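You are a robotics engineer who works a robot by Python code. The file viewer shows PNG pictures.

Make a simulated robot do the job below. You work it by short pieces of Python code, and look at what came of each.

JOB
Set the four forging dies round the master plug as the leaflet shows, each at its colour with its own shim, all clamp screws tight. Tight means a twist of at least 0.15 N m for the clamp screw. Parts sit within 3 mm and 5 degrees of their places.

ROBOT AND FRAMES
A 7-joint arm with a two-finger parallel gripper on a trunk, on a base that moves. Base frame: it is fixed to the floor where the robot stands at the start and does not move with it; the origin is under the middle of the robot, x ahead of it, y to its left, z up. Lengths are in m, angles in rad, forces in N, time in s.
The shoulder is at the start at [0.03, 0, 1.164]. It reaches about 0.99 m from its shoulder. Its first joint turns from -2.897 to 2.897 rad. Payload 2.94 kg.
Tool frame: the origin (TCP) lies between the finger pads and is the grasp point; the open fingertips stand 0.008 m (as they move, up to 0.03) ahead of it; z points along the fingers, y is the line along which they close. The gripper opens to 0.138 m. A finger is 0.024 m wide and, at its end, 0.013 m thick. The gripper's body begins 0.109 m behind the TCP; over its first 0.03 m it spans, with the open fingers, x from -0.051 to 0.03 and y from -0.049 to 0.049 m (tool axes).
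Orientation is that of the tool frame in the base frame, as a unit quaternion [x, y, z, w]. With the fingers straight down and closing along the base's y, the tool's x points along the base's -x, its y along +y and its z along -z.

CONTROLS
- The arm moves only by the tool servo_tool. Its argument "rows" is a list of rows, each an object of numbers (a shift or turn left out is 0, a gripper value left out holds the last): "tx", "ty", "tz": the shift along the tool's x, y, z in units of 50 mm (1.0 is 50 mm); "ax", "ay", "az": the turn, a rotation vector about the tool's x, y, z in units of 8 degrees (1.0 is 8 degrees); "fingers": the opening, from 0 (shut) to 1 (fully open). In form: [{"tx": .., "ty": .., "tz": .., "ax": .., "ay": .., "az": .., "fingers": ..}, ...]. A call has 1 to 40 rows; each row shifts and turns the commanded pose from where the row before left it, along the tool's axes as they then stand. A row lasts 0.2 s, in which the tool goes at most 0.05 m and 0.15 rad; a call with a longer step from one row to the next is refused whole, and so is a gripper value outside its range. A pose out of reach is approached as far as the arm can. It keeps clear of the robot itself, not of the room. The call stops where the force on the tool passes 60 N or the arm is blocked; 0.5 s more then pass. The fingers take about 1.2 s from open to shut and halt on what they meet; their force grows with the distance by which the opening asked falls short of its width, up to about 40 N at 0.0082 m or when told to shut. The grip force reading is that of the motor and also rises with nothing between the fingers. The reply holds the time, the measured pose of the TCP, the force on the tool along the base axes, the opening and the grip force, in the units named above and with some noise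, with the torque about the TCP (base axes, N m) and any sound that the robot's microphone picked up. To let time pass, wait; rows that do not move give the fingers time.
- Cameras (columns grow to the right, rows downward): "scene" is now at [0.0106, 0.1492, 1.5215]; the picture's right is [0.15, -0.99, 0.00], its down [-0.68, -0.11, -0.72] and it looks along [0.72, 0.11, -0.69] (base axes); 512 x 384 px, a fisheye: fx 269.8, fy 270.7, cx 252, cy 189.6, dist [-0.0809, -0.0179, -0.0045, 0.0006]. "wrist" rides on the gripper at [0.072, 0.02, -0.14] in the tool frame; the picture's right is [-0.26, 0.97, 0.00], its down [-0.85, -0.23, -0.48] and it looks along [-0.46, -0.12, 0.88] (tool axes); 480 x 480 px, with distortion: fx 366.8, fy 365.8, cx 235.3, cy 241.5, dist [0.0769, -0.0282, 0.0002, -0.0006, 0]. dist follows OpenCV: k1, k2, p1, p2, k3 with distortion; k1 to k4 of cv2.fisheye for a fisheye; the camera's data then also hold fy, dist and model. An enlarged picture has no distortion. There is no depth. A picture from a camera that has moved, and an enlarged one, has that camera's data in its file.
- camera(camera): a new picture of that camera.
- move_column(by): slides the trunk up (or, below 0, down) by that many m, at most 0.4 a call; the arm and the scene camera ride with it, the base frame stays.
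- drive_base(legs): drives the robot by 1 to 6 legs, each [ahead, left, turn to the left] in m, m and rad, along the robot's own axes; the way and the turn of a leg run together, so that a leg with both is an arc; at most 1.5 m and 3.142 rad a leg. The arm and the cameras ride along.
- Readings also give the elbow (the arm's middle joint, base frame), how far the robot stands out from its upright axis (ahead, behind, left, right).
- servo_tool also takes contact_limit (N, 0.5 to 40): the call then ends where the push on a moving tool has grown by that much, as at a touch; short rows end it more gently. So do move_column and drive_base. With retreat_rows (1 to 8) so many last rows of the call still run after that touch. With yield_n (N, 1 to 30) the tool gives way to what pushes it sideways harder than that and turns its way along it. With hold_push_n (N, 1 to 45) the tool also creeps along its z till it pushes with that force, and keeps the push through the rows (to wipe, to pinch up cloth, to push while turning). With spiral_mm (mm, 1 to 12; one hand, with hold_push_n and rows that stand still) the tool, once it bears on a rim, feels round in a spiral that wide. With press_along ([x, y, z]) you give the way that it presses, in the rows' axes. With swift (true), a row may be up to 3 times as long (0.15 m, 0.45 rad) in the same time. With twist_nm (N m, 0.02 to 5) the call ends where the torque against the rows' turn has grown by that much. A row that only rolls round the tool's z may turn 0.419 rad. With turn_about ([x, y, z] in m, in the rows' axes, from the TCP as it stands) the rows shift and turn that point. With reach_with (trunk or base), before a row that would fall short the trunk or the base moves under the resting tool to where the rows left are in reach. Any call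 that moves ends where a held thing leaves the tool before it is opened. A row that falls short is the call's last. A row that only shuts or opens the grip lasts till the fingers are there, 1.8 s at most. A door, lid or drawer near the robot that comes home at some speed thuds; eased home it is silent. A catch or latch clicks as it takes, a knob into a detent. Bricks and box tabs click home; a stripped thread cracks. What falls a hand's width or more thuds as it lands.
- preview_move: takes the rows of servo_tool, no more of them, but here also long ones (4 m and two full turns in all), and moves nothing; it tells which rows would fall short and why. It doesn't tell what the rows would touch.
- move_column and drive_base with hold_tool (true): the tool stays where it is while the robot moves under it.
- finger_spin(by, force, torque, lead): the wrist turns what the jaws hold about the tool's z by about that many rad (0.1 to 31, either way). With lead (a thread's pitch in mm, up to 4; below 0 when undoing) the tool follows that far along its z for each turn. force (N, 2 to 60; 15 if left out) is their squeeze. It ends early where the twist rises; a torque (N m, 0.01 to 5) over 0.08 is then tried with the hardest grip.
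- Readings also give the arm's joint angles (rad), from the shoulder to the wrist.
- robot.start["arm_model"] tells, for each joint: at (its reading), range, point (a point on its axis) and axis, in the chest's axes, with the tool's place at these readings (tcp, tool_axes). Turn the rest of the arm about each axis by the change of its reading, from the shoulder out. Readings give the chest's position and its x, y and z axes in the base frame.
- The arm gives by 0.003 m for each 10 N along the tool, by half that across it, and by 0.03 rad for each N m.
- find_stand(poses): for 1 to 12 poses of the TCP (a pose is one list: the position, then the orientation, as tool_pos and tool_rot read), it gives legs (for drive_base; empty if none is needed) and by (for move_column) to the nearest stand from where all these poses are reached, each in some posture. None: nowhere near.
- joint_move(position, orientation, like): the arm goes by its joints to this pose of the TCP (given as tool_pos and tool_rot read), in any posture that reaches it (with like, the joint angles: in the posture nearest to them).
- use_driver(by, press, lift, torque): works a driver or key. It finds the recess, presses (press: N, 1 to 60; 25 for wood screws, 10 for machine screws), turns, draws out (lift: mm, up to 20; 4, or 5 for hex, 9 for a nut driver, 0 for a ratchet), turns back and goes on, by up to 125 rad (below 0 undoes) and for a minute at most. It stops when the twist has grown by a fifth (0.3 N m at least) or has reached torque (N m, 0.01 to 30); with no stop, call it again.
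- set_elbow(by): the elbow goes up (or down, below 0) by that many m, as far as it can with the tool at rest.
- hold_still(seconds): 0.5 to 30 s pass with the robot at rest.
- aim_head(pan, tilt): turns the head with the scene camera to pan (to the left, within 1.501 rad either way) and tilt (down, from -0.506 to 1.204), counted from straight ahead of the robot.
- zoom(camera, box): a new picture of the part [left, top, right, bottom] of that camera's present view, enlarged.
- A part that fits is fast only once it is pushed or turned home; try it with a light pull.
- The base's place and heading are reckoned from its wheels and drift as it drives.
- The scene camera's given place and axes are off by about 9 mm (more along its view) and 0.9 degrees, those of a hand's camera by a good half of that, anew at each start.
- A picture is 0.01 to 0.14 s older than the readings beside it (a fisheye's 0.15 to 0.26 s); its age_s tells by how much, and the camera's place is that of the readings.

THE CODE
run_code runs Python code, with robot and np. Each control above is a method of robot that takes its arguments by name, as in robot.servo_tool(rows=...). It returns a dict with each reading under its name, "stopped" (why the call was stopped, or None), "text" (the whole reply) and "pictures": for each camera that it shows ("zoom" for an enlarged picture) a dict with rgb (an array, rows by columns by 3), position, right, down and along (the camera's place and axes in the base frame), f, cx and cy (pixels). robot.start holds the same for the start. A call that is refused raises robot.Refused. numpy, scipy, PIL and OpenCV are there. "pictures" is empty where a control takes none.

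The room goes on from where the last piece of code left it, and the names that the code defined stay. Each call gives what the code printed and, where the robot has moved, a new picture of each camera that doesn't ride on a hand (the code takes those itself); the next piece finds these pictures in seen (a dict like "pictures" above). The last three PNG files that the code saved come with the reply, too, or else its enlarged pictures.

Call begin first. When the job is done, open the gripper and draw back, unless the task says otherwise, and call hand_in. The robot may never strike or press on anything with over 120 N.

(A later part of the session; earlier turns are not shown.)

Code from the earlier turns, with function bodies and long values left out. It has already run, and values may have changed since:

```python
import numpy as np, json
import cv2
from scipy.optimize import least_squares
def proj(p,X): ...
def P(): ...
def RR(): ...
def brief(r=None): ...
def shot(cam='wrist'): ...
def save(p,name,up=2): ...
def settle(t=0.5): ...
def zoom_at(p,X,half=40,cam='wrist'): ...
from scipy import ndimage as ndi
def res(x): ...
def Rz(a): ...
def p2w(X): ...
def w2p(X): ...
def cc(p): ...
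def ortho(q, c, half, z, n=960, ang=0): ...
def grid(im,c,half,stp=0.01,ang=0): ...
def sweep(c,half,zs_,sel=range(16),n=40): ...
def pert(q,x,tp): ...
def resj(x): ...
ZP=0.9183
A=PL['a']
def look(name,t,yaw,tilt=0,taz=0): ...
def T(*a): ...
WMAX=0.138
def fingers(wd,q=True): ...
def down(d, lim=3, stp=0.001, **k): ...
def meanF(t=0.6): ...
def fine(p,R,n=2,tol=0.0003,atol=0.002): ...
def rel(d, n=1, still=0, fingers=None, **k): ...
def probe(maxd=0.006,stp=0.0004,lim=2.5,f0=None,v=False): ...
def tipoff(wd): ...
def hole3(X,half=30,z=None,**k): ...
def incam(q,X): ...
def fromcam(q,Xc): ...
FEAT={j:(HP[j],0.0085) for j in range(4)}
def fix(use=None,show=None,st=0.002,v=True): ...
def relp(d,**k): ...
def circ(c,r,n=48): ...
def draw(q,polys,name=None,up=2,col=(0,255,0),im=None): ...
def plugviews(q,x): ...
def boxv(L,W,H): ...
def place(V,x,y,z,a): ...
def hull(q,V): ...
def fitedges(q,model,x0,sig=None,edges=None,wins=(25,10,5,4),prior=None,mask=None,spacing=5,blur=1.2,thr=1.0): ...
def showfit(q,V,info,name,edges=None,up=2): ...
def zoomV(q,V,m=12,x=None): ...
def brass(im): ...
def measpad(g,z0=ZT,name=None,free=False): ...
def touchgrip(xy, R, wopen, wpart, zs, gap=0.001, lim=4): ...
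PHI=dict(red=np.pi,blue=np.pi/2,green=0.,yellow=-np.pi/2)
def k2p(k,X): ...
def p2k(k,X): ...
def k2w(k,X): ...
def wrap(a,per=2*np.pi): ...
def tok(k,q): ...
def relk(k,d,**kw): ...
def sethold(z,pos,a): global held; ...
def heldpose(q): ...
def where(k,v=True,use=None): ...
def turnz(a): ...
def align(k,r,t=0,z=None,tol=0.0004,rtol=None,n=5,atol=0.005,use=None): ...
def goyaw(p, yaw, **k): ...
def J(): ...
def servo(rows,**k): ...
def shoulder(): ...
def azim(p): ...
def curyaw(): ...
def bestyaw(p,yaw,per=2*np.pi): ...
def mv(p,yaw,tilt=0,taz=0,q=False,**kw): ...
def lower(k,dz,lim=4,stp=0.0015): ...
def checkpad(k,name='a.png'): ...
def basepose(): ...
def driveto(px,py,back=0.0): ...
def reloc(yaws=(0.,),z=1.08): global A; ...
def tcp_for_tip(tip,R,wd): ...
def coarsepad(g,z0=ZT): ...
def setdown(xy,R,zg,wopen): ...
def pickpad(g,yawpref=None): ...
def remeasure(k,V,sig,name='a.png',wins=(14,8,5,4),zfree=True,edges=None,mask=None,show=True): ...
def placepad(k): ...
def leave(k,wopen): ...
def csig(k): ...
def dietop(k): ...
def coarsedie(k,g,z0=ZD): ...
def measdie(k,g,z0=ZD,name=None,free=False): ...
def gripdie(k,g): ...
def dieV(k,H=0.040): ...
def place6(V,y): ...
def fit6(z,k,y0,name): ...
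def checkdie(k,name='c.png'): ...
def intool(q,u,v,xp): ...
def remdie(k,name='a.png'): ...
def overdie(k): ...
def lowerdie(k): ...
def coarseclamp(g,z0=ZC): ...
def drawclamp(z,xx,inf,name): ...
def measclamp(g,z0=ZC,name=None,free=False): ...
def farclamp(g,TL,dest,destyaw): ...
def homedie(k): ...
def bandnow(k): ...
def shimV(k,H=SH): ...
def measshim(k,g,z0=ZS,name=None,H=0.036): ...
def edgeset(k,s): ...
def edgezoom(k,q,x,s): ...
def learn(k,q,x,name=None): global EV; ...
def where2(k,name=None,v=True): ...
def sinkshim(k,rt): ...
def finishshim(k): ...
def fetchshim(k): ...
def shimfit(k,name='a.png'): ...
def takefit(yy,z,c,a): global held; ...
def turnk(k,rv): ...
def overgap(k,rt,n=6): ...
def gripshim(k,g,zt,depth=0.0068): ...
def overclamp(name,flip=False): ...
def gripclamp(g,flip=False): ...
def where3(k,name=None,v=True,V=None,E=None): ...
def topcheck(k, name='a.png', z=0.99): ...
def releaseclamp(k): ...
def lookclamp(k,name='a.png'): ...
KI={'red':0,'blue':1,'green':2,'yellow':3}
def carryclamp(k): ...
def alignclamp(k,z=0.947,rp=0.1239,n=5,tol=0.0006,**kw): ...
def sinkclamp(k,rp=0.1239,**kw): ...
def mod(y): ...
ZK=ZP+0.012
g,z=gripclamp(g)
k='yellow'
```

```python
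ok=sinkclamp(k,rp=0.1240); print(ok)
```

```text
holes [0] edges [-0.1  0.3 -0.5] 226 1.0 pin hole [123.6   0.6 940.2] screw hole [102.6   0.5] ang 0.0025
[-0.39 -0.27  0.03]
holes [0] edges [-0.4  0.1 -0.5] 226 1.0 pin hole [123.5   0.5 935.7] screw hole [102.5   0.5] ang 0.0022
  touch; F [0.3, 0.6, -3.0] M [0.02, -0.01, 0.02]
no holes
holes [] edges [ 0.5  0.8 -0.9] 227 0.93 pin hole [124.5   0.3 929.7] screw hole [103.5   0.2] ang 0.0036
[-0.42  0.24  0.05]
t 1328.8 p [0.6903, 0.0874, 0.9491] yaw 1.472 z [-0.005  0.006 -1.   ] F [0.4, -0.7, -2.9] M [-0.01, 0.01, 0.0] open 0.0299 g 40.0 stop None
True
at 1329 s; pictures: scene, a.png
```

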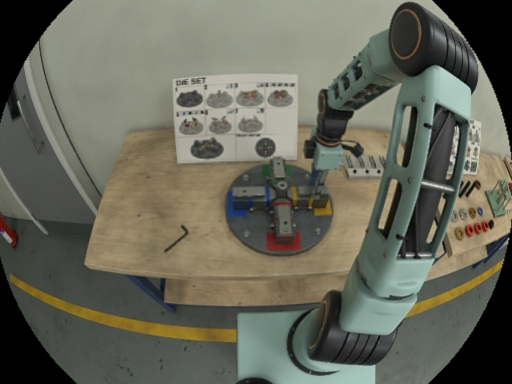

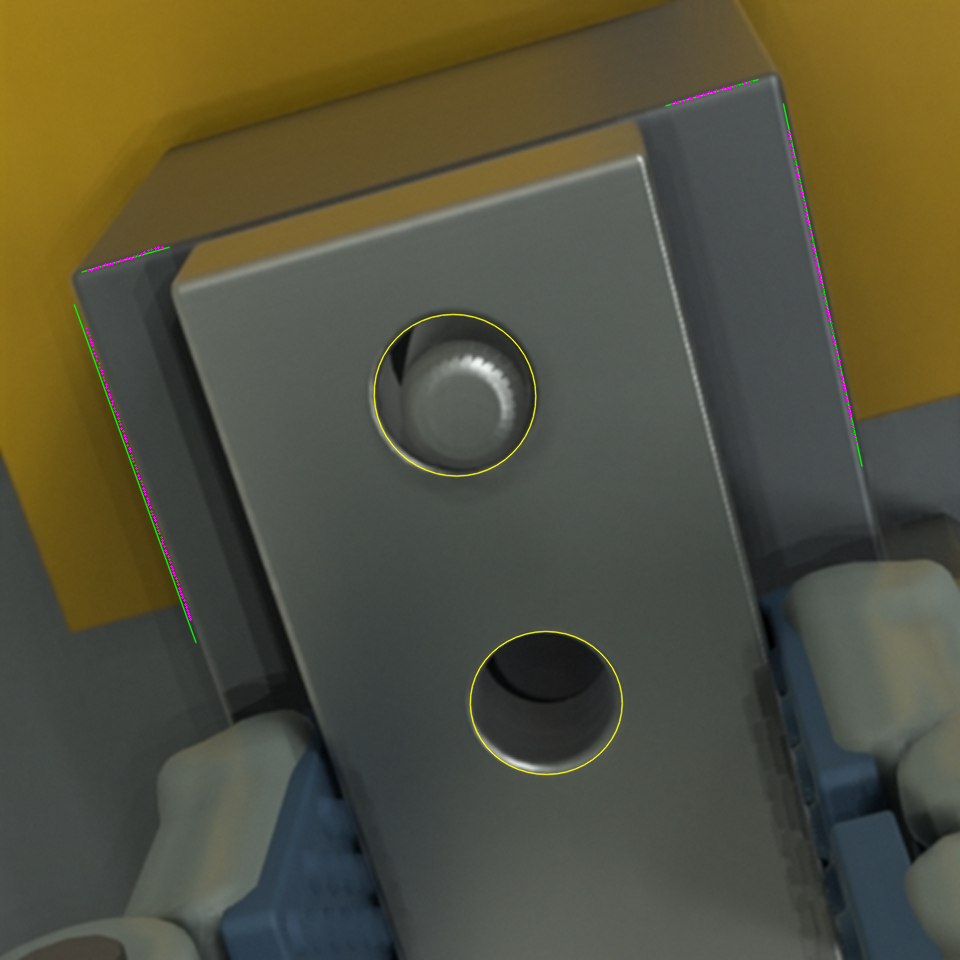

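```python
relk(k,[-0.0005,-0.0003,0.0]); hs,a,z=where3(k,'b.png'); print(meanF())
releaseclamp(k); z=lookclamp(k)
```

```text
no holes
holes [] edges [ 0.8  0.9 -1.2] 229 0.69 pin hole [123.4  -0.6 929.9] screw hole [102.4  -0.6] ang 0.0025
[ 0.01 -0.1  -2.22]
fix [0, 1] [-0.7  0.5  0.   0.2  0.1  1.4] res 0.0
camera [0.0994 0.0012 1.1453]
at 1336 s; pictures: scene, b.png, a.png
```

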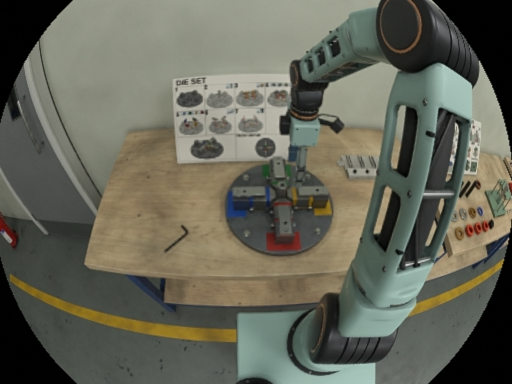

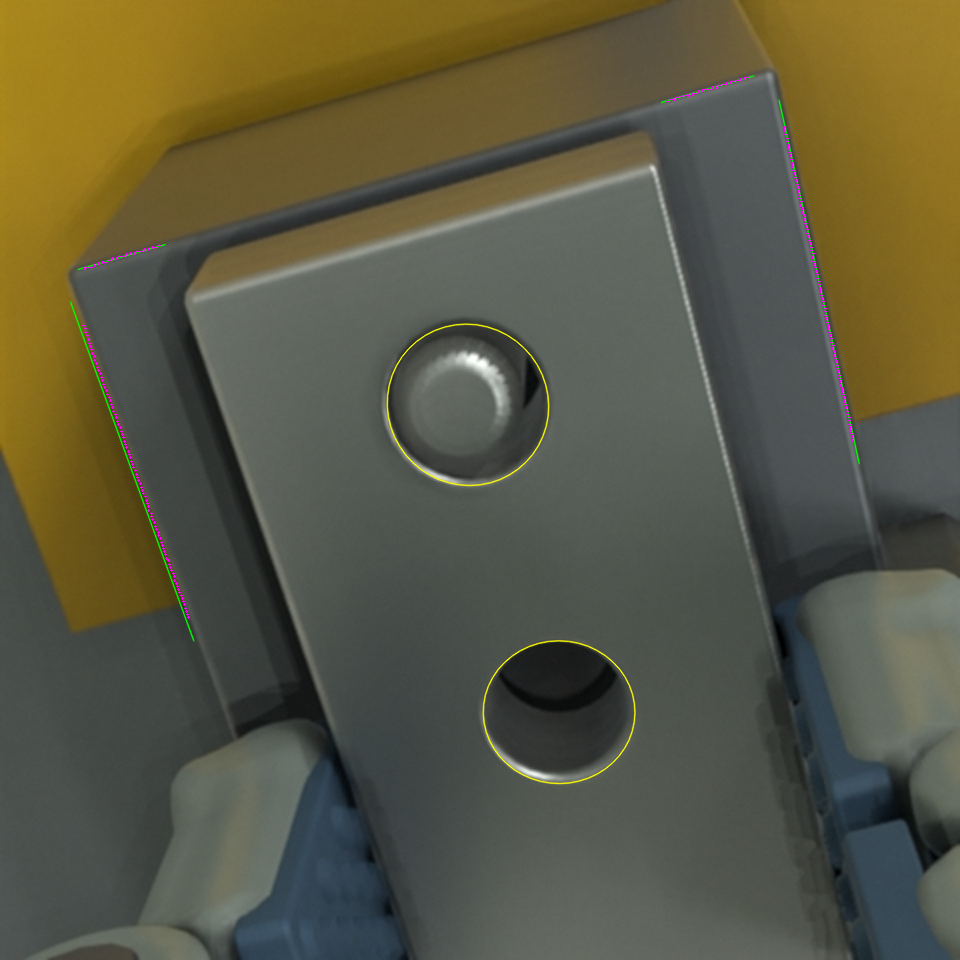

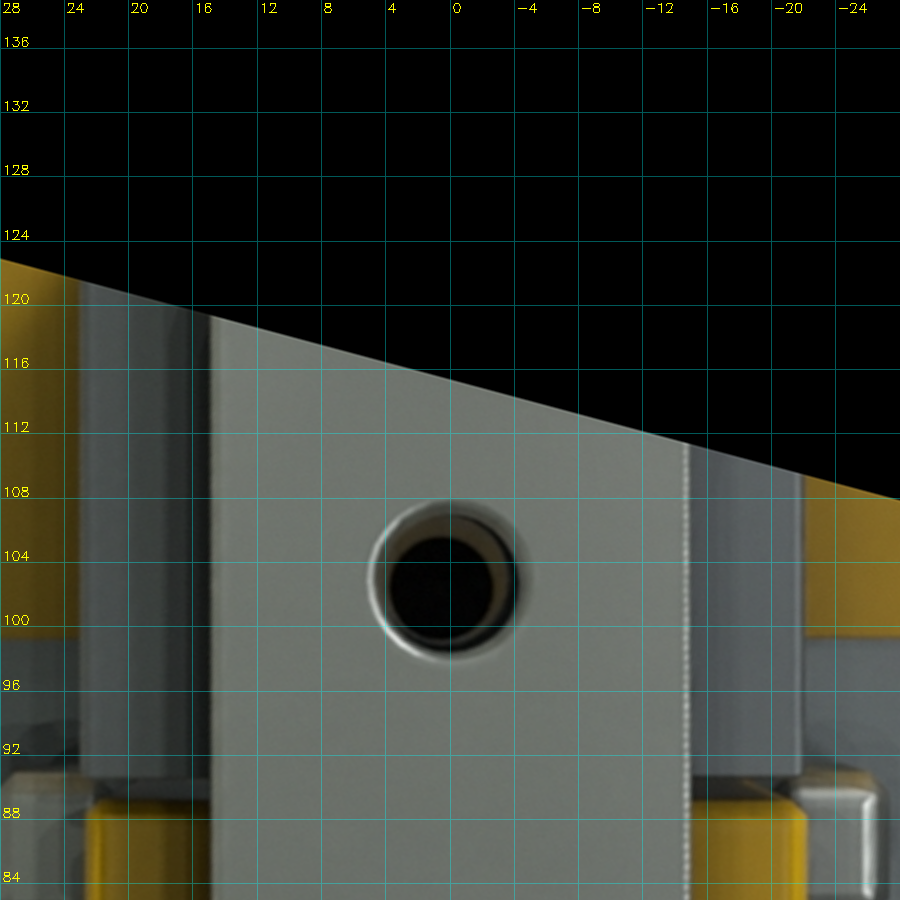

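```python
FEAT[3]=(Rz(PHI['yellow'])@np.array([0.1029,-0.0003,ZK]),0.0097)
mv([P()[0],P()[1],1.04],curyaw(),q=True)
mv(p2w([0.122,-0.30,1.03]),A,fingers=0.03/WMAX,q=True); mv(p2w([0.122,-0.276,0.94]),A,step=0.02); settle()
p=shot(); save(p,'a.png',2); q=cc(p); z=zoom_at(q,p2w([0.122,-0.276,0.873]),40); save(z,'b.png')
z2=zoom_at(q,p2w([0.122,-0.376,0.873]),40); save(z2,'c.png')
```

```text
t 1341.3 p [0.7925, -0.1054, 0.9402] yaw -0.100 z [ 0.     0.006 -1.   ] F [0.0, 0.1, -0.4] M [-0.01, -0.02, 0.0] open 0.0294 g 0.1 stop None
   J [0.337, 0.833, -0.075, 1.346, 0.073, 0.965, -0.443] elbow [0.5256, 0.0509, 1.3843]
at 1342 s; pictures: scene, a.png, b.png, c.png
```

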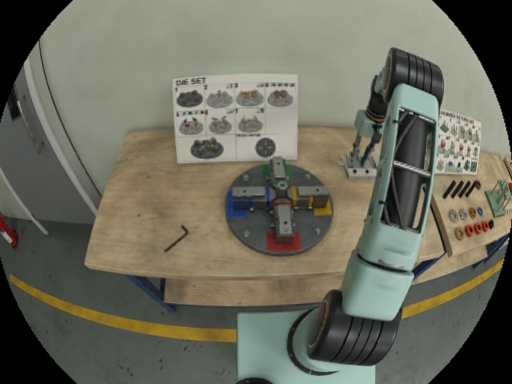

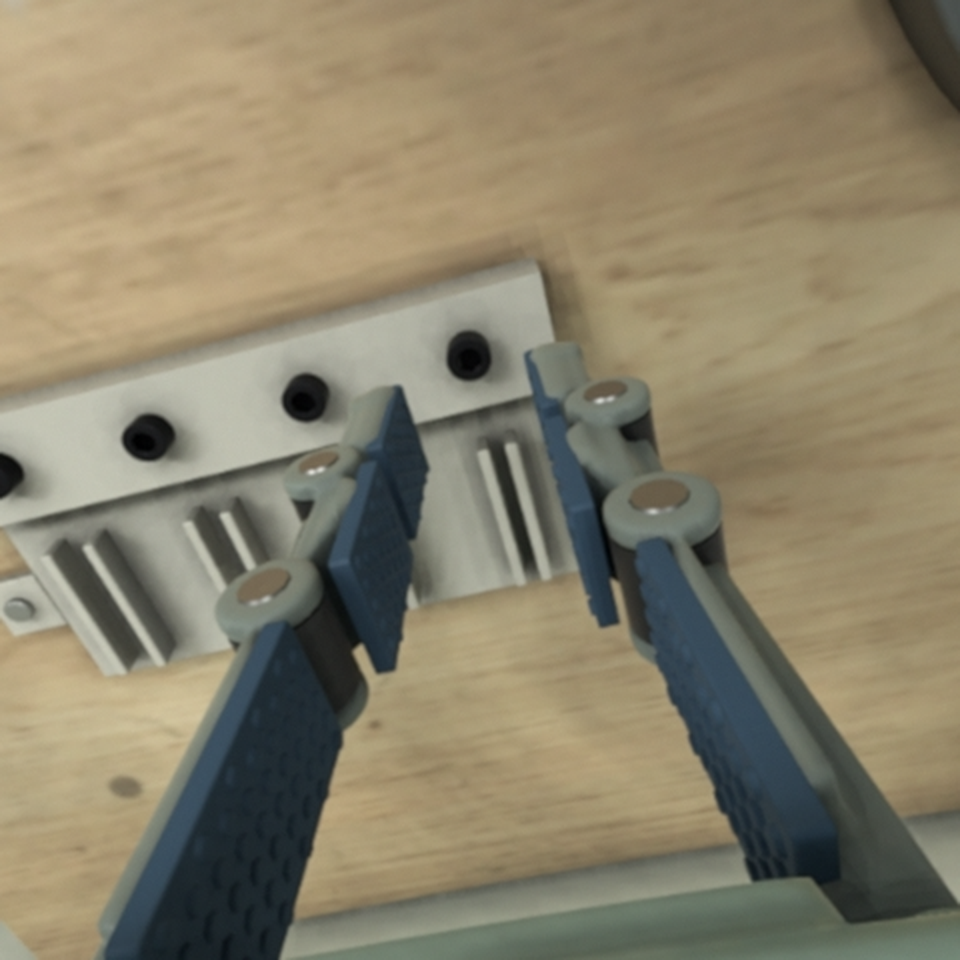

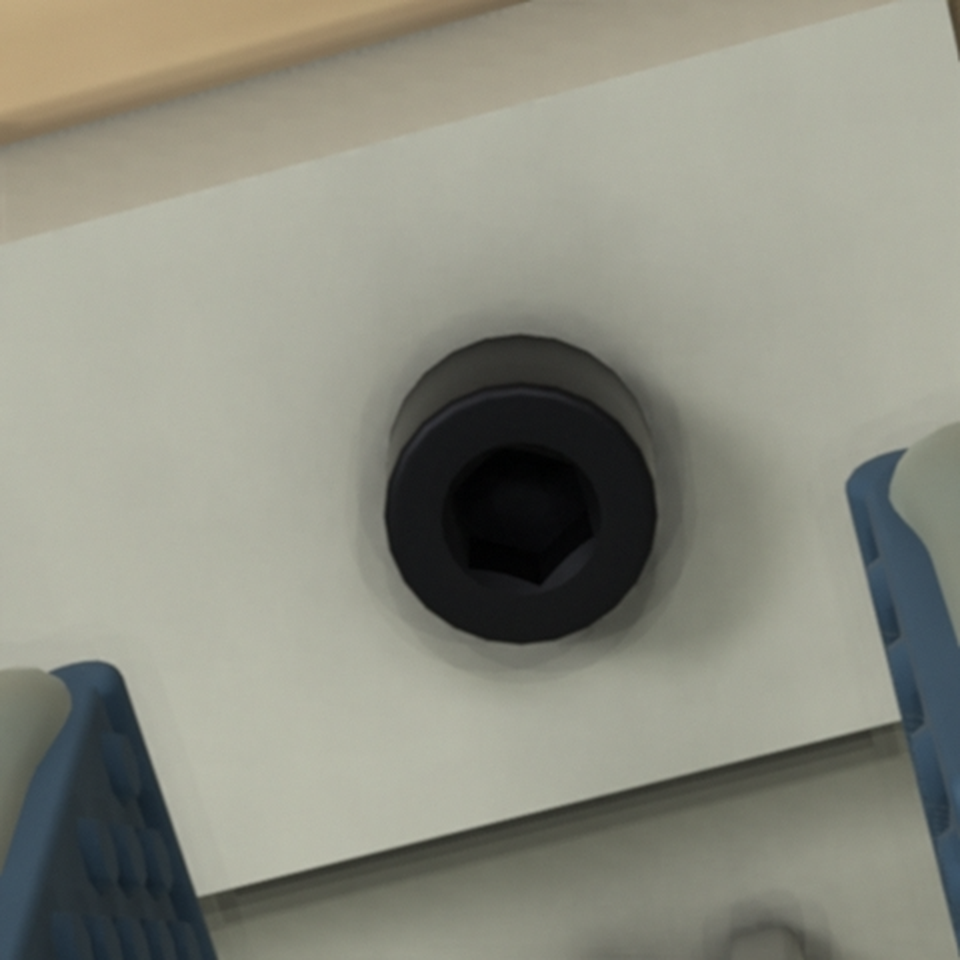

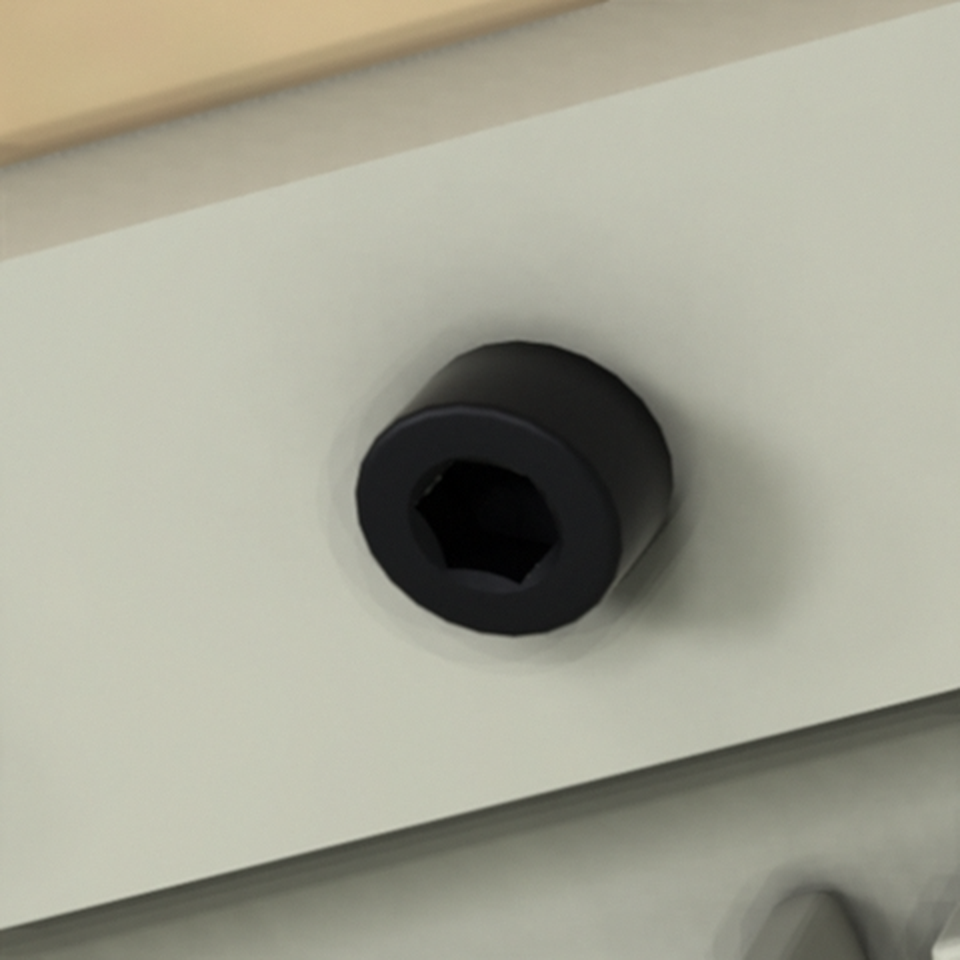

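```python
def cyl(c,R_,h,n=48):
    a=np.linspace(0,2*np.pi,n,endpoint=False); ring=np.stack([R_*np.cos(a),R_*np.sin(a),0*a],1)
    return np.r_[ring+c,ring+c-[0,0,h]]
def blob(z,uv,frac=0.6):
    g=cv2.GaussianBlur(z['rgb'].astype(np.float32).mean(2),(0,0),1.0); bg=np.percentile(g,65)
    lab,n=ndi.label(ndi.binary_opening(g<bg*frac,iterations=3)); i=lab[int(uv[1]),int(uv[0])]
    if i==0: return None
    m=ndi.binary_fill_holes(lab==i); cs=cv2.findContours(m.astype(np.uint8),cv2.RETR_EXTERNAL,cv2.CHAIN_APPROX_NONE)[0]
    return max(cs,key=len)[:,0,:].astype(float)
def sdist(uv,pts):
    from scipy.spatial import ConvexHull
    eq=ConvexHull(uv).equations; return (pts@eq[:,:2].T+eq[:,2]).max(1)
def fithead(z,c0,free=(0,0,0),name=None,R0=0.0065,h0=0.008,frac=0.6):
    pts=blob(z,proj(z,c0-np.array([0,0,0.002]))[0],frac)[::3]
    pr=np.array([0.02,0.02,0.005 if free[0] else 1e-7,0.002 if free[1] else 1e-8,0.004 if free[2] else 1e-8]); x0=np.r_[c0,R0,h0]
    f=lambda x: np.r_[sdist(proj(z,cyl(x[:3],x[3],x[4])),pts)+0.5,(x-x0)/pr]
    s=least_squares(f,x0,loss='soft_l1',x_scale=0.001); s=least_squares(f,s.x,loss='cauchy',x_scale=0.001); x=s.x
    print('head',(x*1000).round(2),'inl',(np.abs(s.fun[:-5])<1.5).mean().round(2))
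    if name: draw(z,[circ(x[:3],x[3]),circ(x[:3]-[0,0,x[4]],x[3])],name)
    return x
for zz,y,nm in ((z,-0.276,'a.png'),(z2,-0.376,'b.png')):
    xx=fithead(cc(zz),p2w([0.122,y,0.877]),free=(1,0,1),name=nm); print(w2p(xx[:3]))
```

```text
head [ 785.33 -100.51  898.9     6.5     3.89] inl 0.59
[ 0.1153 -0.2717  0.8989]
head [ 775.82 -186.76  902.17    6.5     5.  ] inl 0.56
[ 0.1146 -0.3585  0.9022]
at 1342 s; pictures: a.png, b.png
```

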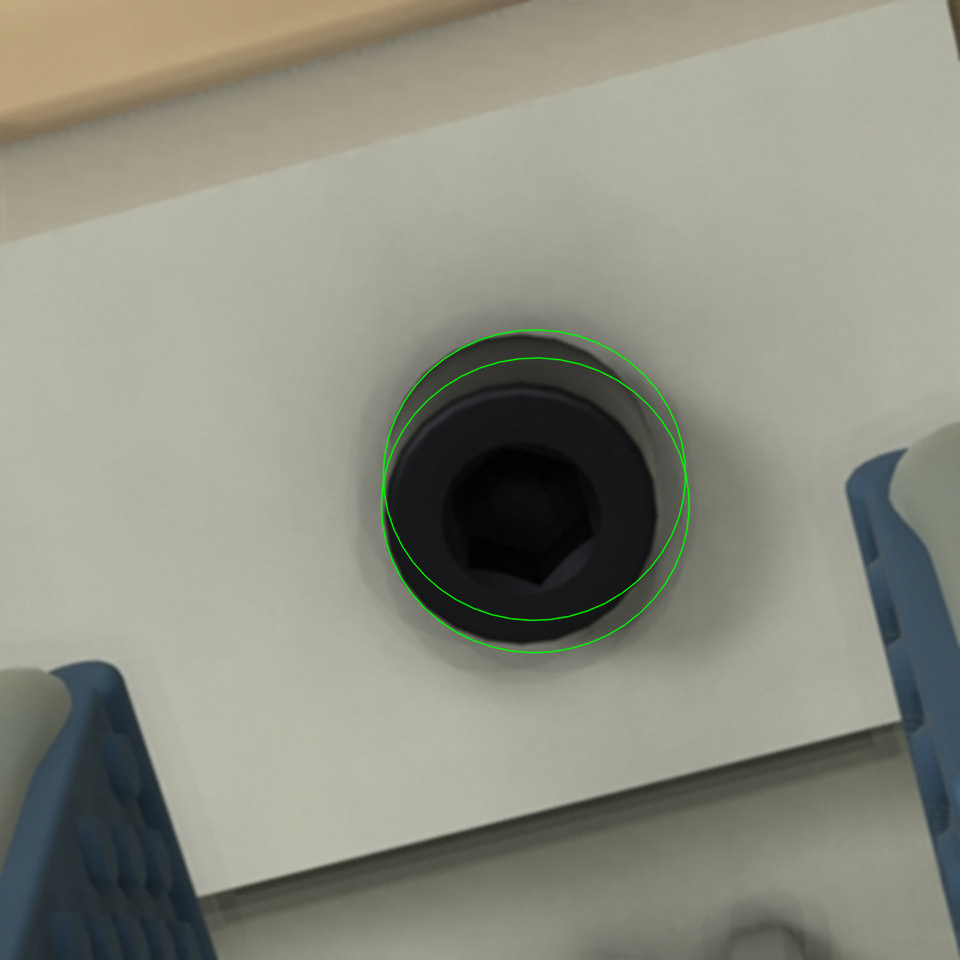

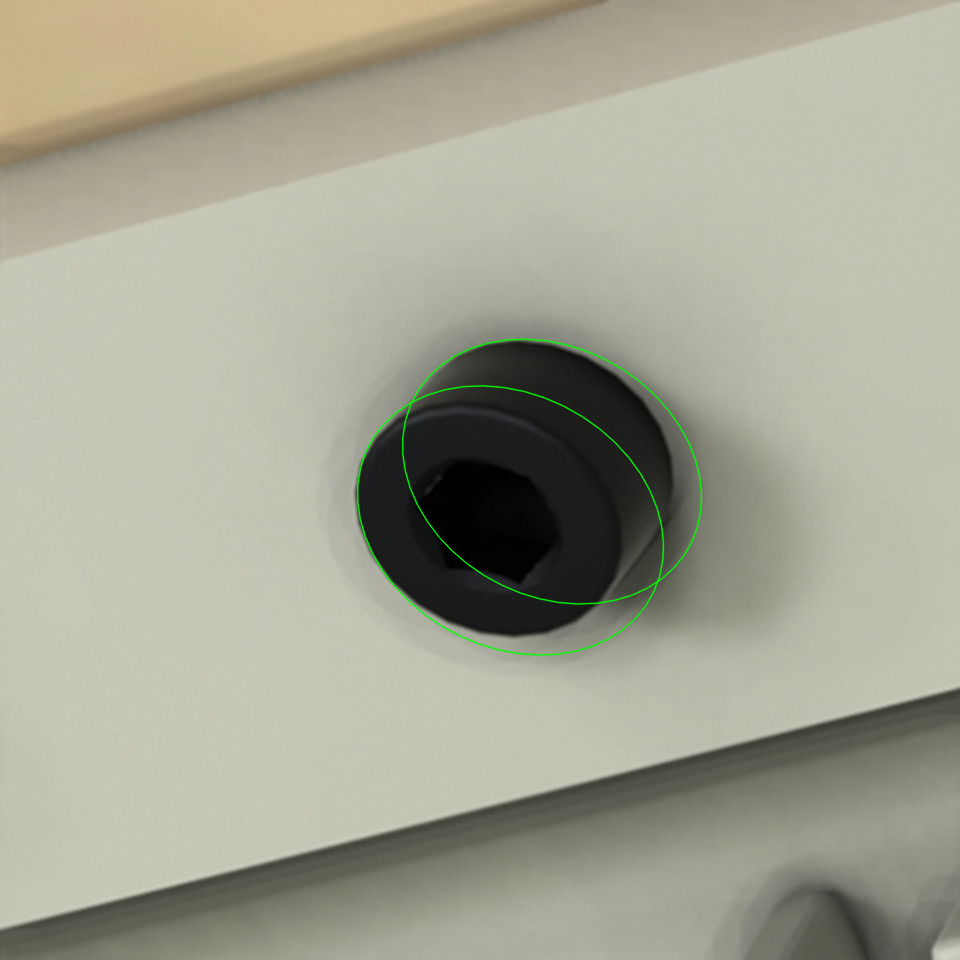

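```python
for zz,y,nm in ((z,-0.276,'a.png'),(z2,-0.376,'b.png')):
    xx=fithead(cc(zz),p2w([0.122,y,0.877]),free=(1,0,1),name=nm,frac=0.36); print(w2p(xx[:3]))
```

```text
head [ 793.37 -103.98  875.18    6.5     7.72] inl 0.75
[ 0.1237 -0.2744  0.8752]
head [ 783.24 -204.66  874.37    6.5     7.74] inl 0.76
[ 0.1238 -0.3756  0.8744]
at 1342 s; pictures: a.png, b.png
```

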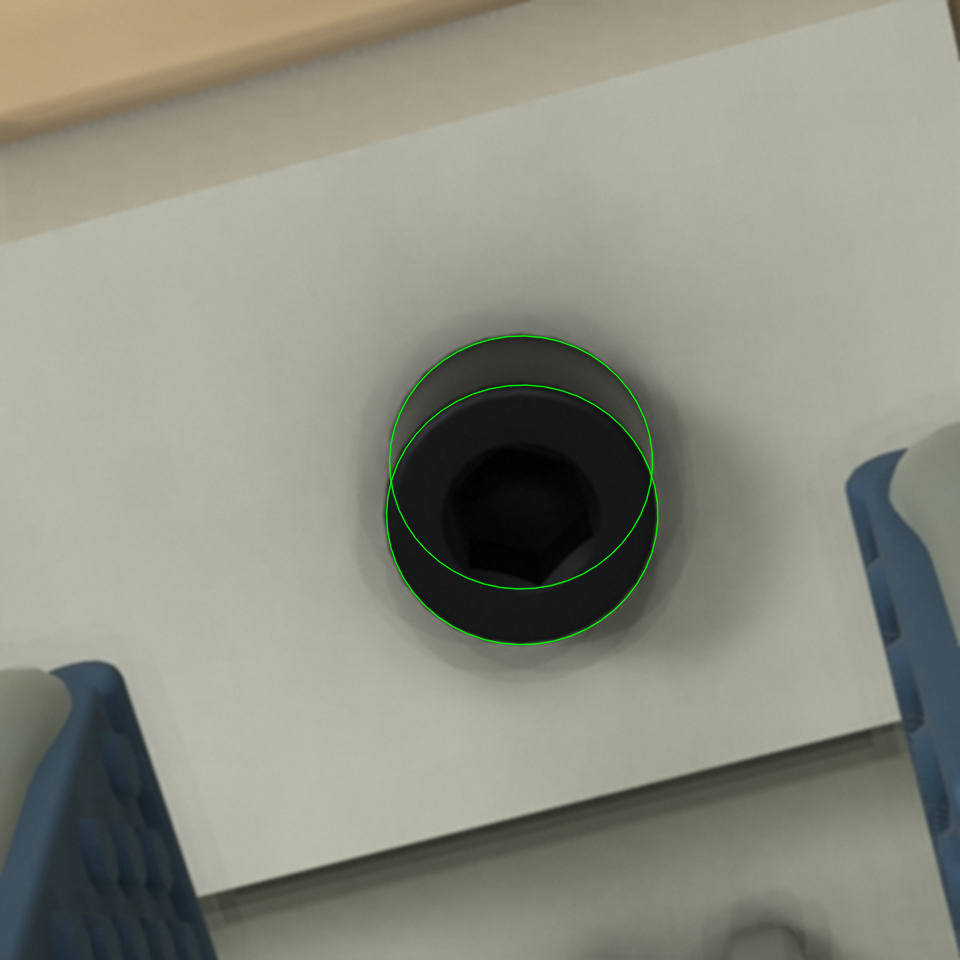

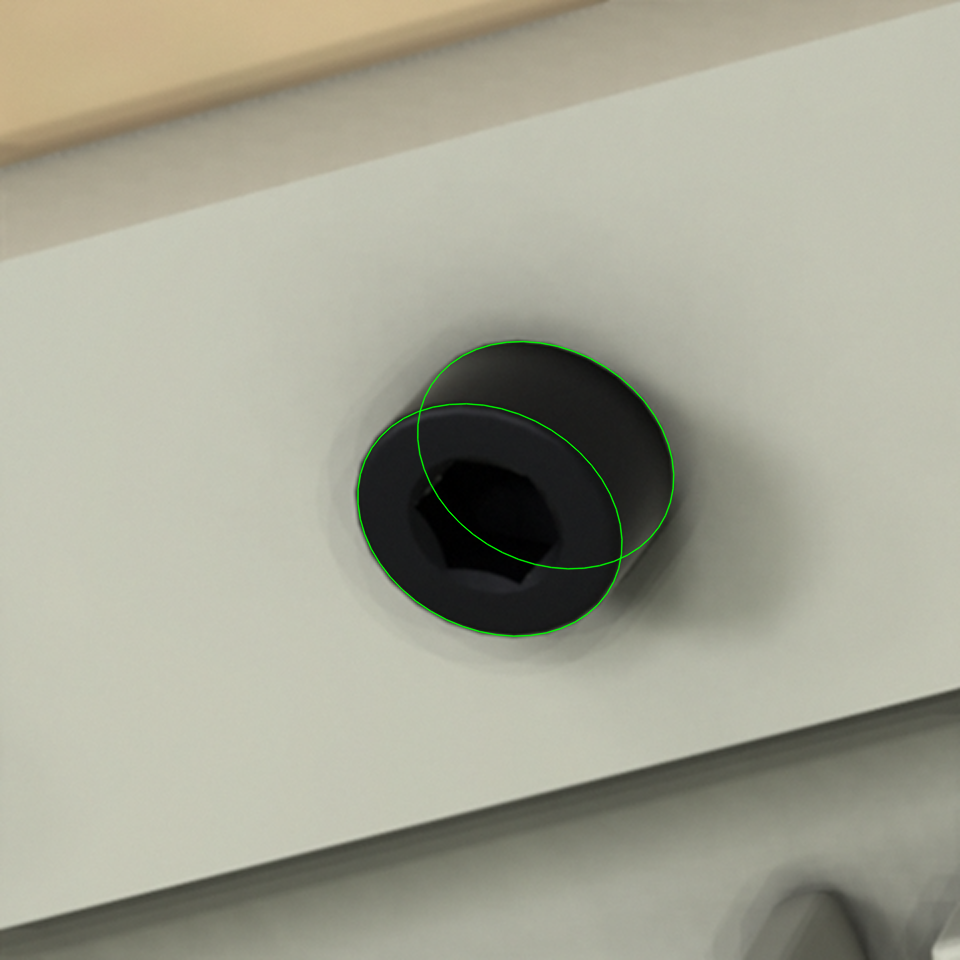

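```python
ZH=0.876
def head(c0,name=None,free=(0,0,0),frac=0.36):
    settle(); q=cc(shot()); z=cc(zoom_at(q,c0-np.array([0,0,0.003]),40)); x=fithead(z,np.array(c0),free=free,name=name,frac=frac,h0=0.0078); return x[:3],z
c=np.array([0.7934,-0.1040,ZH]); mv([c[0],c[1],0.911],A,fingers=0.028/WMAX,step=0.01)
obs=[]
for dy in (0,-1.57,0,1.57,0):
    if obs: mv([c[0],c[1],0.911],A+dy,q=True)
    c1,z=head(c,name='a.png'); obs.append((incam(z,c1),P(),RR(),c1)); print('  tool frame',(RR().T@(c1-P())*1000).round(2),J())
```

```text
t 1342.8 p [0.7931, -0.1028, 0.9082] yaw -0.098 z [ 0.002 -0.006 -1.   ] F [0.0, -0.2, -0.3] M [0.01, 0.03, -0.01] open 0.0279 g 0.0 stop None
   J [0.33, 0.874, -0.075, 1.367, 0.07, 0.901, -0.436] elbow [0.5369, 0.0473, 1.369]
head [ 793.18 -104.87  876.      6.5     7.8 ] inl 0.39
  tool frame [ 0.23 -1.13 32.91] [0.33, 0.873, -0.075, 1.367, 0.072, 0.899, -0.436]
head [ 791.55 -104.98  876.      6.5     7.8 ] inl 0.46
  tool frame [-0.62 -1.74 37.3 ] [0.124, 0.918, -0.421, 1.347, 0.407, 0.963, 0.934]
head [ 793.78 -104.87  876.      6.5     7.8 ] inl 0.59
  tool frame [ 0.25 -1.49 34.6 ] [0.34, 0.876, -0.061, 1.354, 0.059, 0.911, -0.431]
head [ 792.34 -101.72  876.      6.5     7.8 ] inl 0.59
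  tool frame [-0.59  0.83 34.4 ] [0.559, 0.899, 0.295, 1.354, -0.288, 0.935, -1.773]
head [ 793.52 -103.44  876.      6.5     7.8 ] inl 0.52
  tool frame [ 0.31  2.17 34.1 ] [0.337, 0.881, -0.077, 1.347, 0.079, 0.918, -0.447]
at 1357 s; pictures: scene, a.png
```

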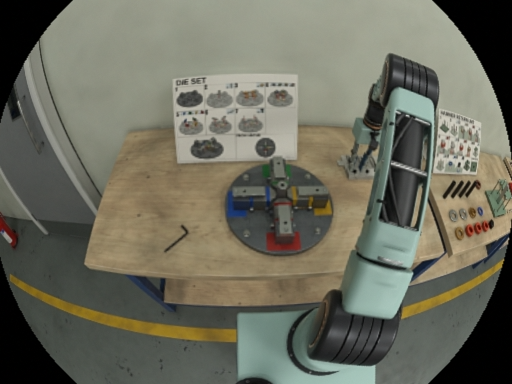

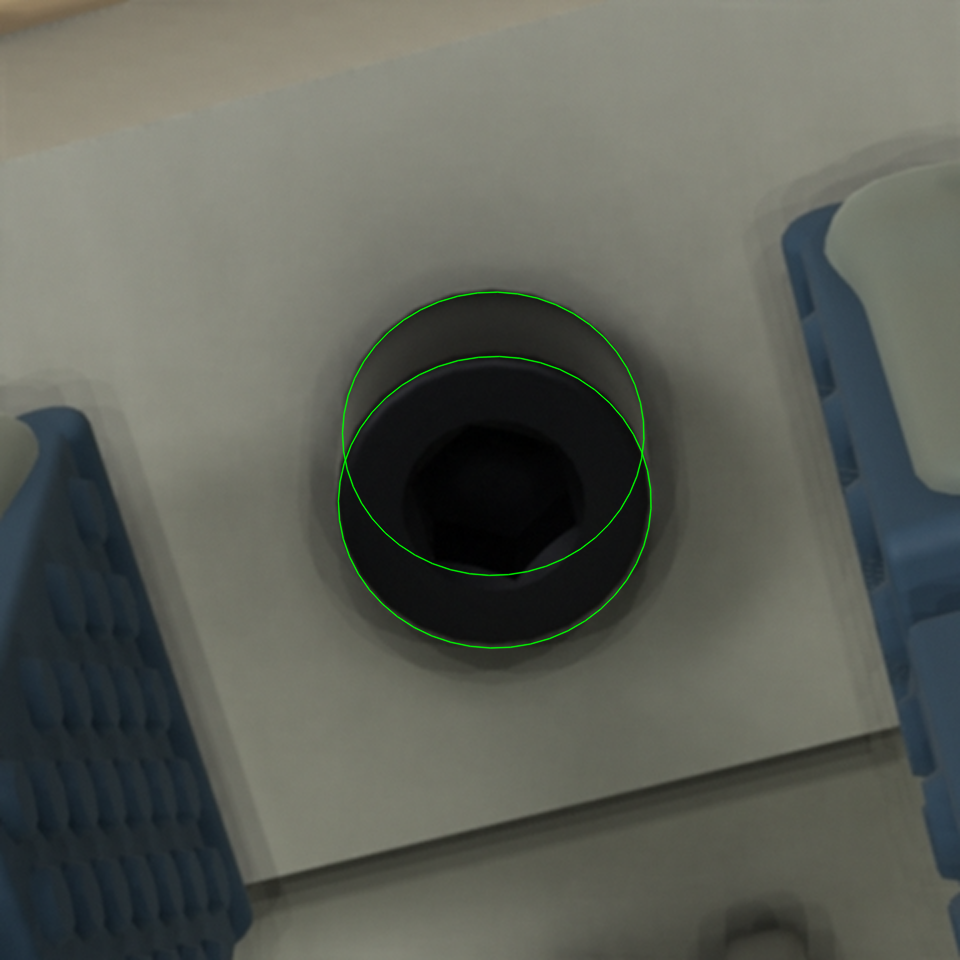

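```python
c=np.array([0.792,-0.1035,ZH]); mv([c[0],c[1],0.909],A,fingers=0.026/WMAX,q=True); settle()
r=rel([0,0,-0.014],n=20,contact_limit=3); brief(); print('tips at',P()[2]-tipoff(0.026)); rel([0,0,0.002]); 
c1,z=head(c,name='a.png',free=(1,0,1)); print((RR().T@(c1-P())*1000).round(2)); brief()
print([ (w,round(tipoff(w),4)) for w in (0,0.005,0.01,0.013,0.02,0.025,0.03)])
```

```text
t 1362.8 p [0.7929, -0.1039, 0.899] yaw -0.100 z [ 0.     0.002 -1.   ] F [-0.1, 0.5, 0.0] M [-0.01, 0.02, -0.02] open 0.0254 g 0.0 stop stopped in row 18: the force on the tool changed by as much as was asked; the commanded pose now lies on the row's line, as far along as the tool got
tips at 0.8692272727272727
head [ 793.14 -104.63  875.06    6.5     0.6 ] inl 0.72
[-1.72 -0.71 25.43]
t 1363.7 p [0.7915, -0.1038, 0.9005] yaw -0.100 z [ 0.     0.002 -1.   ] F [-0.5, -0.3, -0.1] M [0.01, 0.03, -0.03] open 0.0254 g 0.1 stop None
[(0, 0.027), (0.005, 0.0275), (0.01, 0.0281), (0.013, 0.0284), (0.02, 0.0292), (0.025, 0.0297), (0.03, 0.0301)]
at 1364 s; pictures: scene, a.png
```

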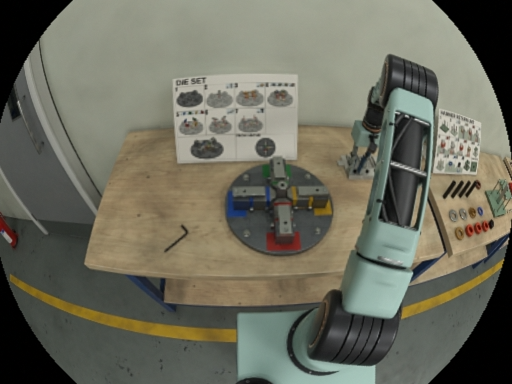

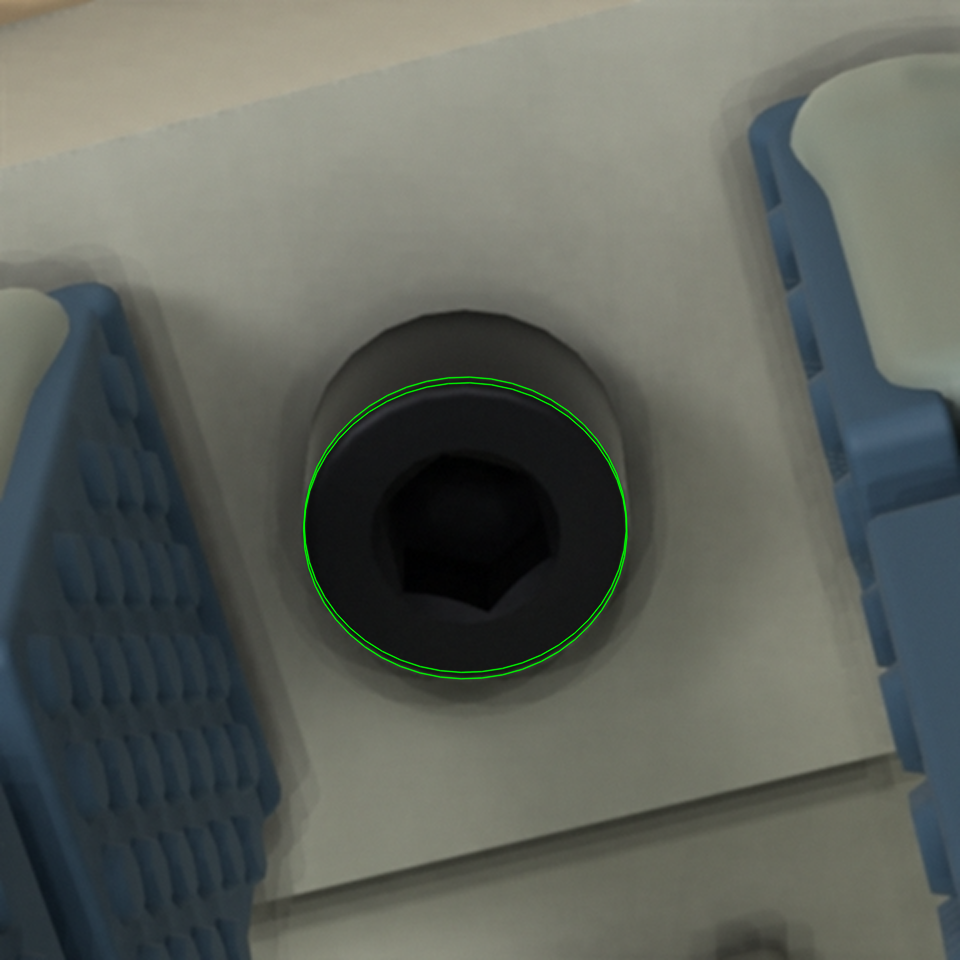

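```python
ZH=0.878; RH=0.0064; ZR=0.870
NG=20; RE=[(i,(i+1)%NG) for i in range(NG)]
def ngon(c,R_): a=np.linspace(0,2*np.pi,NG,endpoint=False); return np.stack([R_*np.cos(a),R_*np.sin(a),0*a],1)*(1+0.5*(1-np.cos(np.pi/NG)))+c
def logsig(im): return 40*np.log(im.mean(2)+12)
def ringfit(z,c0,R_=RH,name=None,wins=(16,8,5,4),freez=False,v=True):
    mod=lambda y: ngon(y[:3],R_)
    yy,inf=fitedges(z,mod,np.array(c0,float),sig=logsig,edges=RE,wins=wins,prior=[0.005,0.005,0.004 if freez else 1e-7],spacing=2,thr=0.8)
    if v: print('ring',(yy*1000).round(2),inf['n'],inf['inl'])
    if name: showfit(z,mod(yy),inf,name,edges=RE)
    return yy,inf
def darkcentre(z,c0,R_=RH,search=0.005):
    # darkest disc near c0 in the plane of c0
    n=160; h=search+R_+0.003; im=logsig(ortho(z,c0[:2],h,c0[2],n).astype(np.float32)); s=n/(2*h)
    yy,xx=np.mgrid[-int((R_+0.0012)*s):int((R_+0.0012)*s)+1,-int((R_+0.0012)*s):int((R_+0.0012)*s)+1]; d=np.hypot(xx,yy)/s
    a=((d<R_-0.0002)&(d>R_-0.0015)).astype(np.float32); b=((d>R_+0.0002)&(d<R_+0.0012)).astype(np.float32)
    sc=cv2.filter2D(im,-1,b/b.sum()-a/a.sum()); m=int((h-search)*s); sc[:m]=sc[-m:]=-1e9; sc[:,:m]=sc[:,-m:]=-1e9
    i,j=np.unravel_index(np.argmax(sc),sc.shape); return np.array([c0[0]+h-(i+.5)/s,c0[1]+h-(j+.5)/s,c0[2]])
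def head(c0,name=None,v=True):
    settle(); q=cc(shot()); z=cc(zoom_at(q,c0-np.array([0,0,0.003]),40)); c1=darkcentre(z,np.array(c0,float)); yy,inf=ringfit(z,c1,name=name,wins=(8,5,4),v=False)
    t=RR().T@(yy-P())
    if v: print('head',(yy*1000).round(1),inf['n'],inf['inl'],'in tool frame',(t*1000).round(2))
    return yy,z,t
XB=-0.0004
def centreon(c,tol=0.0005,n=6,name='a.png'):
    for i in range(n+1):
        c,z,t=head(c,name=name); d=RR()@np.array([t[0]-XB,t[1],0]); d[2]=0
        if (abs(t[0]-XB)<tol and abs(t[1])<tol*1.6) or i==n: return c,z,t
        rel(d*(0.7 if np.linalg.norm(d)<0.002 else 1))
c,z,t=centreon(np.array([0.792,-0.104,ZH])); brief()
```

```text
head [ 791.8 -104.1  878. ] 233 1.0 in tool frame [-0.34 -0.35 22.5 ]
t 1364.2 p [0.7915, -0.1038, 0.9005] yaw -0.100 z [ 0.     0.002 -1.   ] F [0.4, -0.6, 0.1] M [0.01, 0.0, 0.01] open 0.0254 g 0.0 stop None
at 1364 s; pictures: scene, a.png
```

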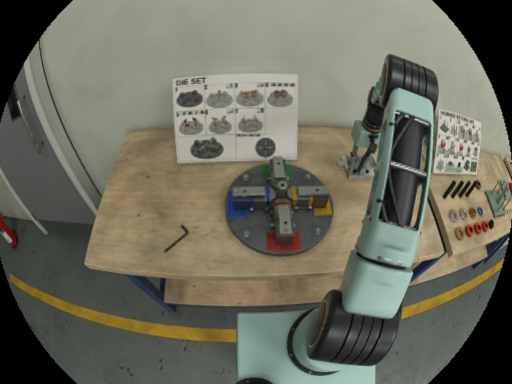

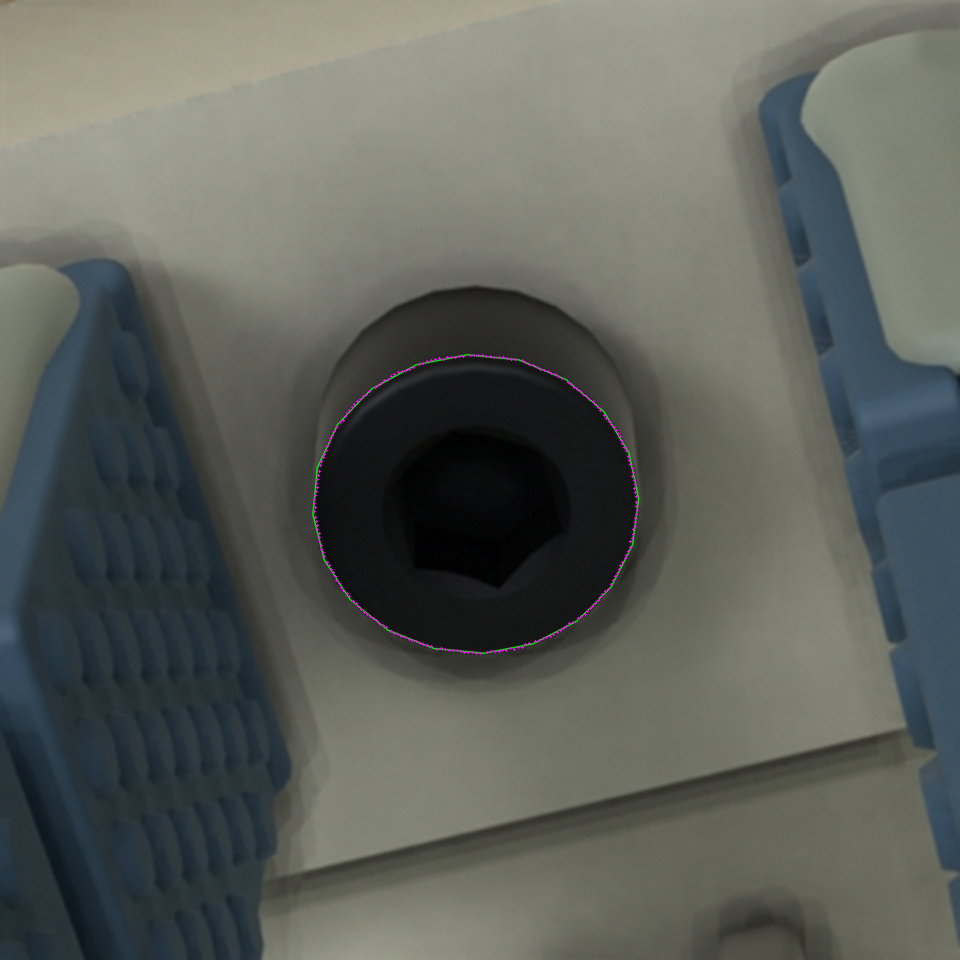

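```python
fingers(0.017); fingers(0.0,q=False); c,z,t=head(c,'a.png'); f0=meanF()
r=rel([0,0,0.012],n=8,contact_limit=6); print(meanF()-f0); brief()
if not r['stopped']:
    r=rel([0,0,0.02],n=8,contact_limit=6); print(meanF()-f0); brief()
    c=P()+RR()@t; c,z,t=head(c); z=cc(zoom_at(cc(shot()),c-[0,0,0.012],40)); save(z,'b.png')
```

```text
t 1365.6 p [0.7913, -0.1043, 0.9006] yaw -0.100 z [ 0.  0. -1.] F [-0.7, -0.5, 0.7] M [-0.06, -0.01, -0.03] open 0.0117 g 39.9 stop None
head [ 793.1 -102.7  878. ] 185 0.86 in tool frame [-1.54  1.64 22.6 ]
[-0.07 -0.8  -1.45]
t 1369.3 p [0.7922, -0.1034, 0.9129] yaw -0.100 z [-0.    -0.002 -1.   ] F [-1.0, -2.4, -0.3] M [-0.12, 0.0, 0.0] open 0.0117 g 40.0 stop None
[ 0.65  1.44 -0.7 ]
t 1371.9 p [0.7919, -0.1043, 0.9335] yaw -0.098 z [-0.002  0.002 -1.   ] F [-0.4, 0.2, 0.5] M [0.0, -0.02, 0.0] open 0.0117 g 39.2 stop None
head [ 791.5 -101.8  910.9] 176 0.88 in tool frame [ 0.54  2.37 22.51]
at 1372 s; pictures: scene, a.png, b.png
```

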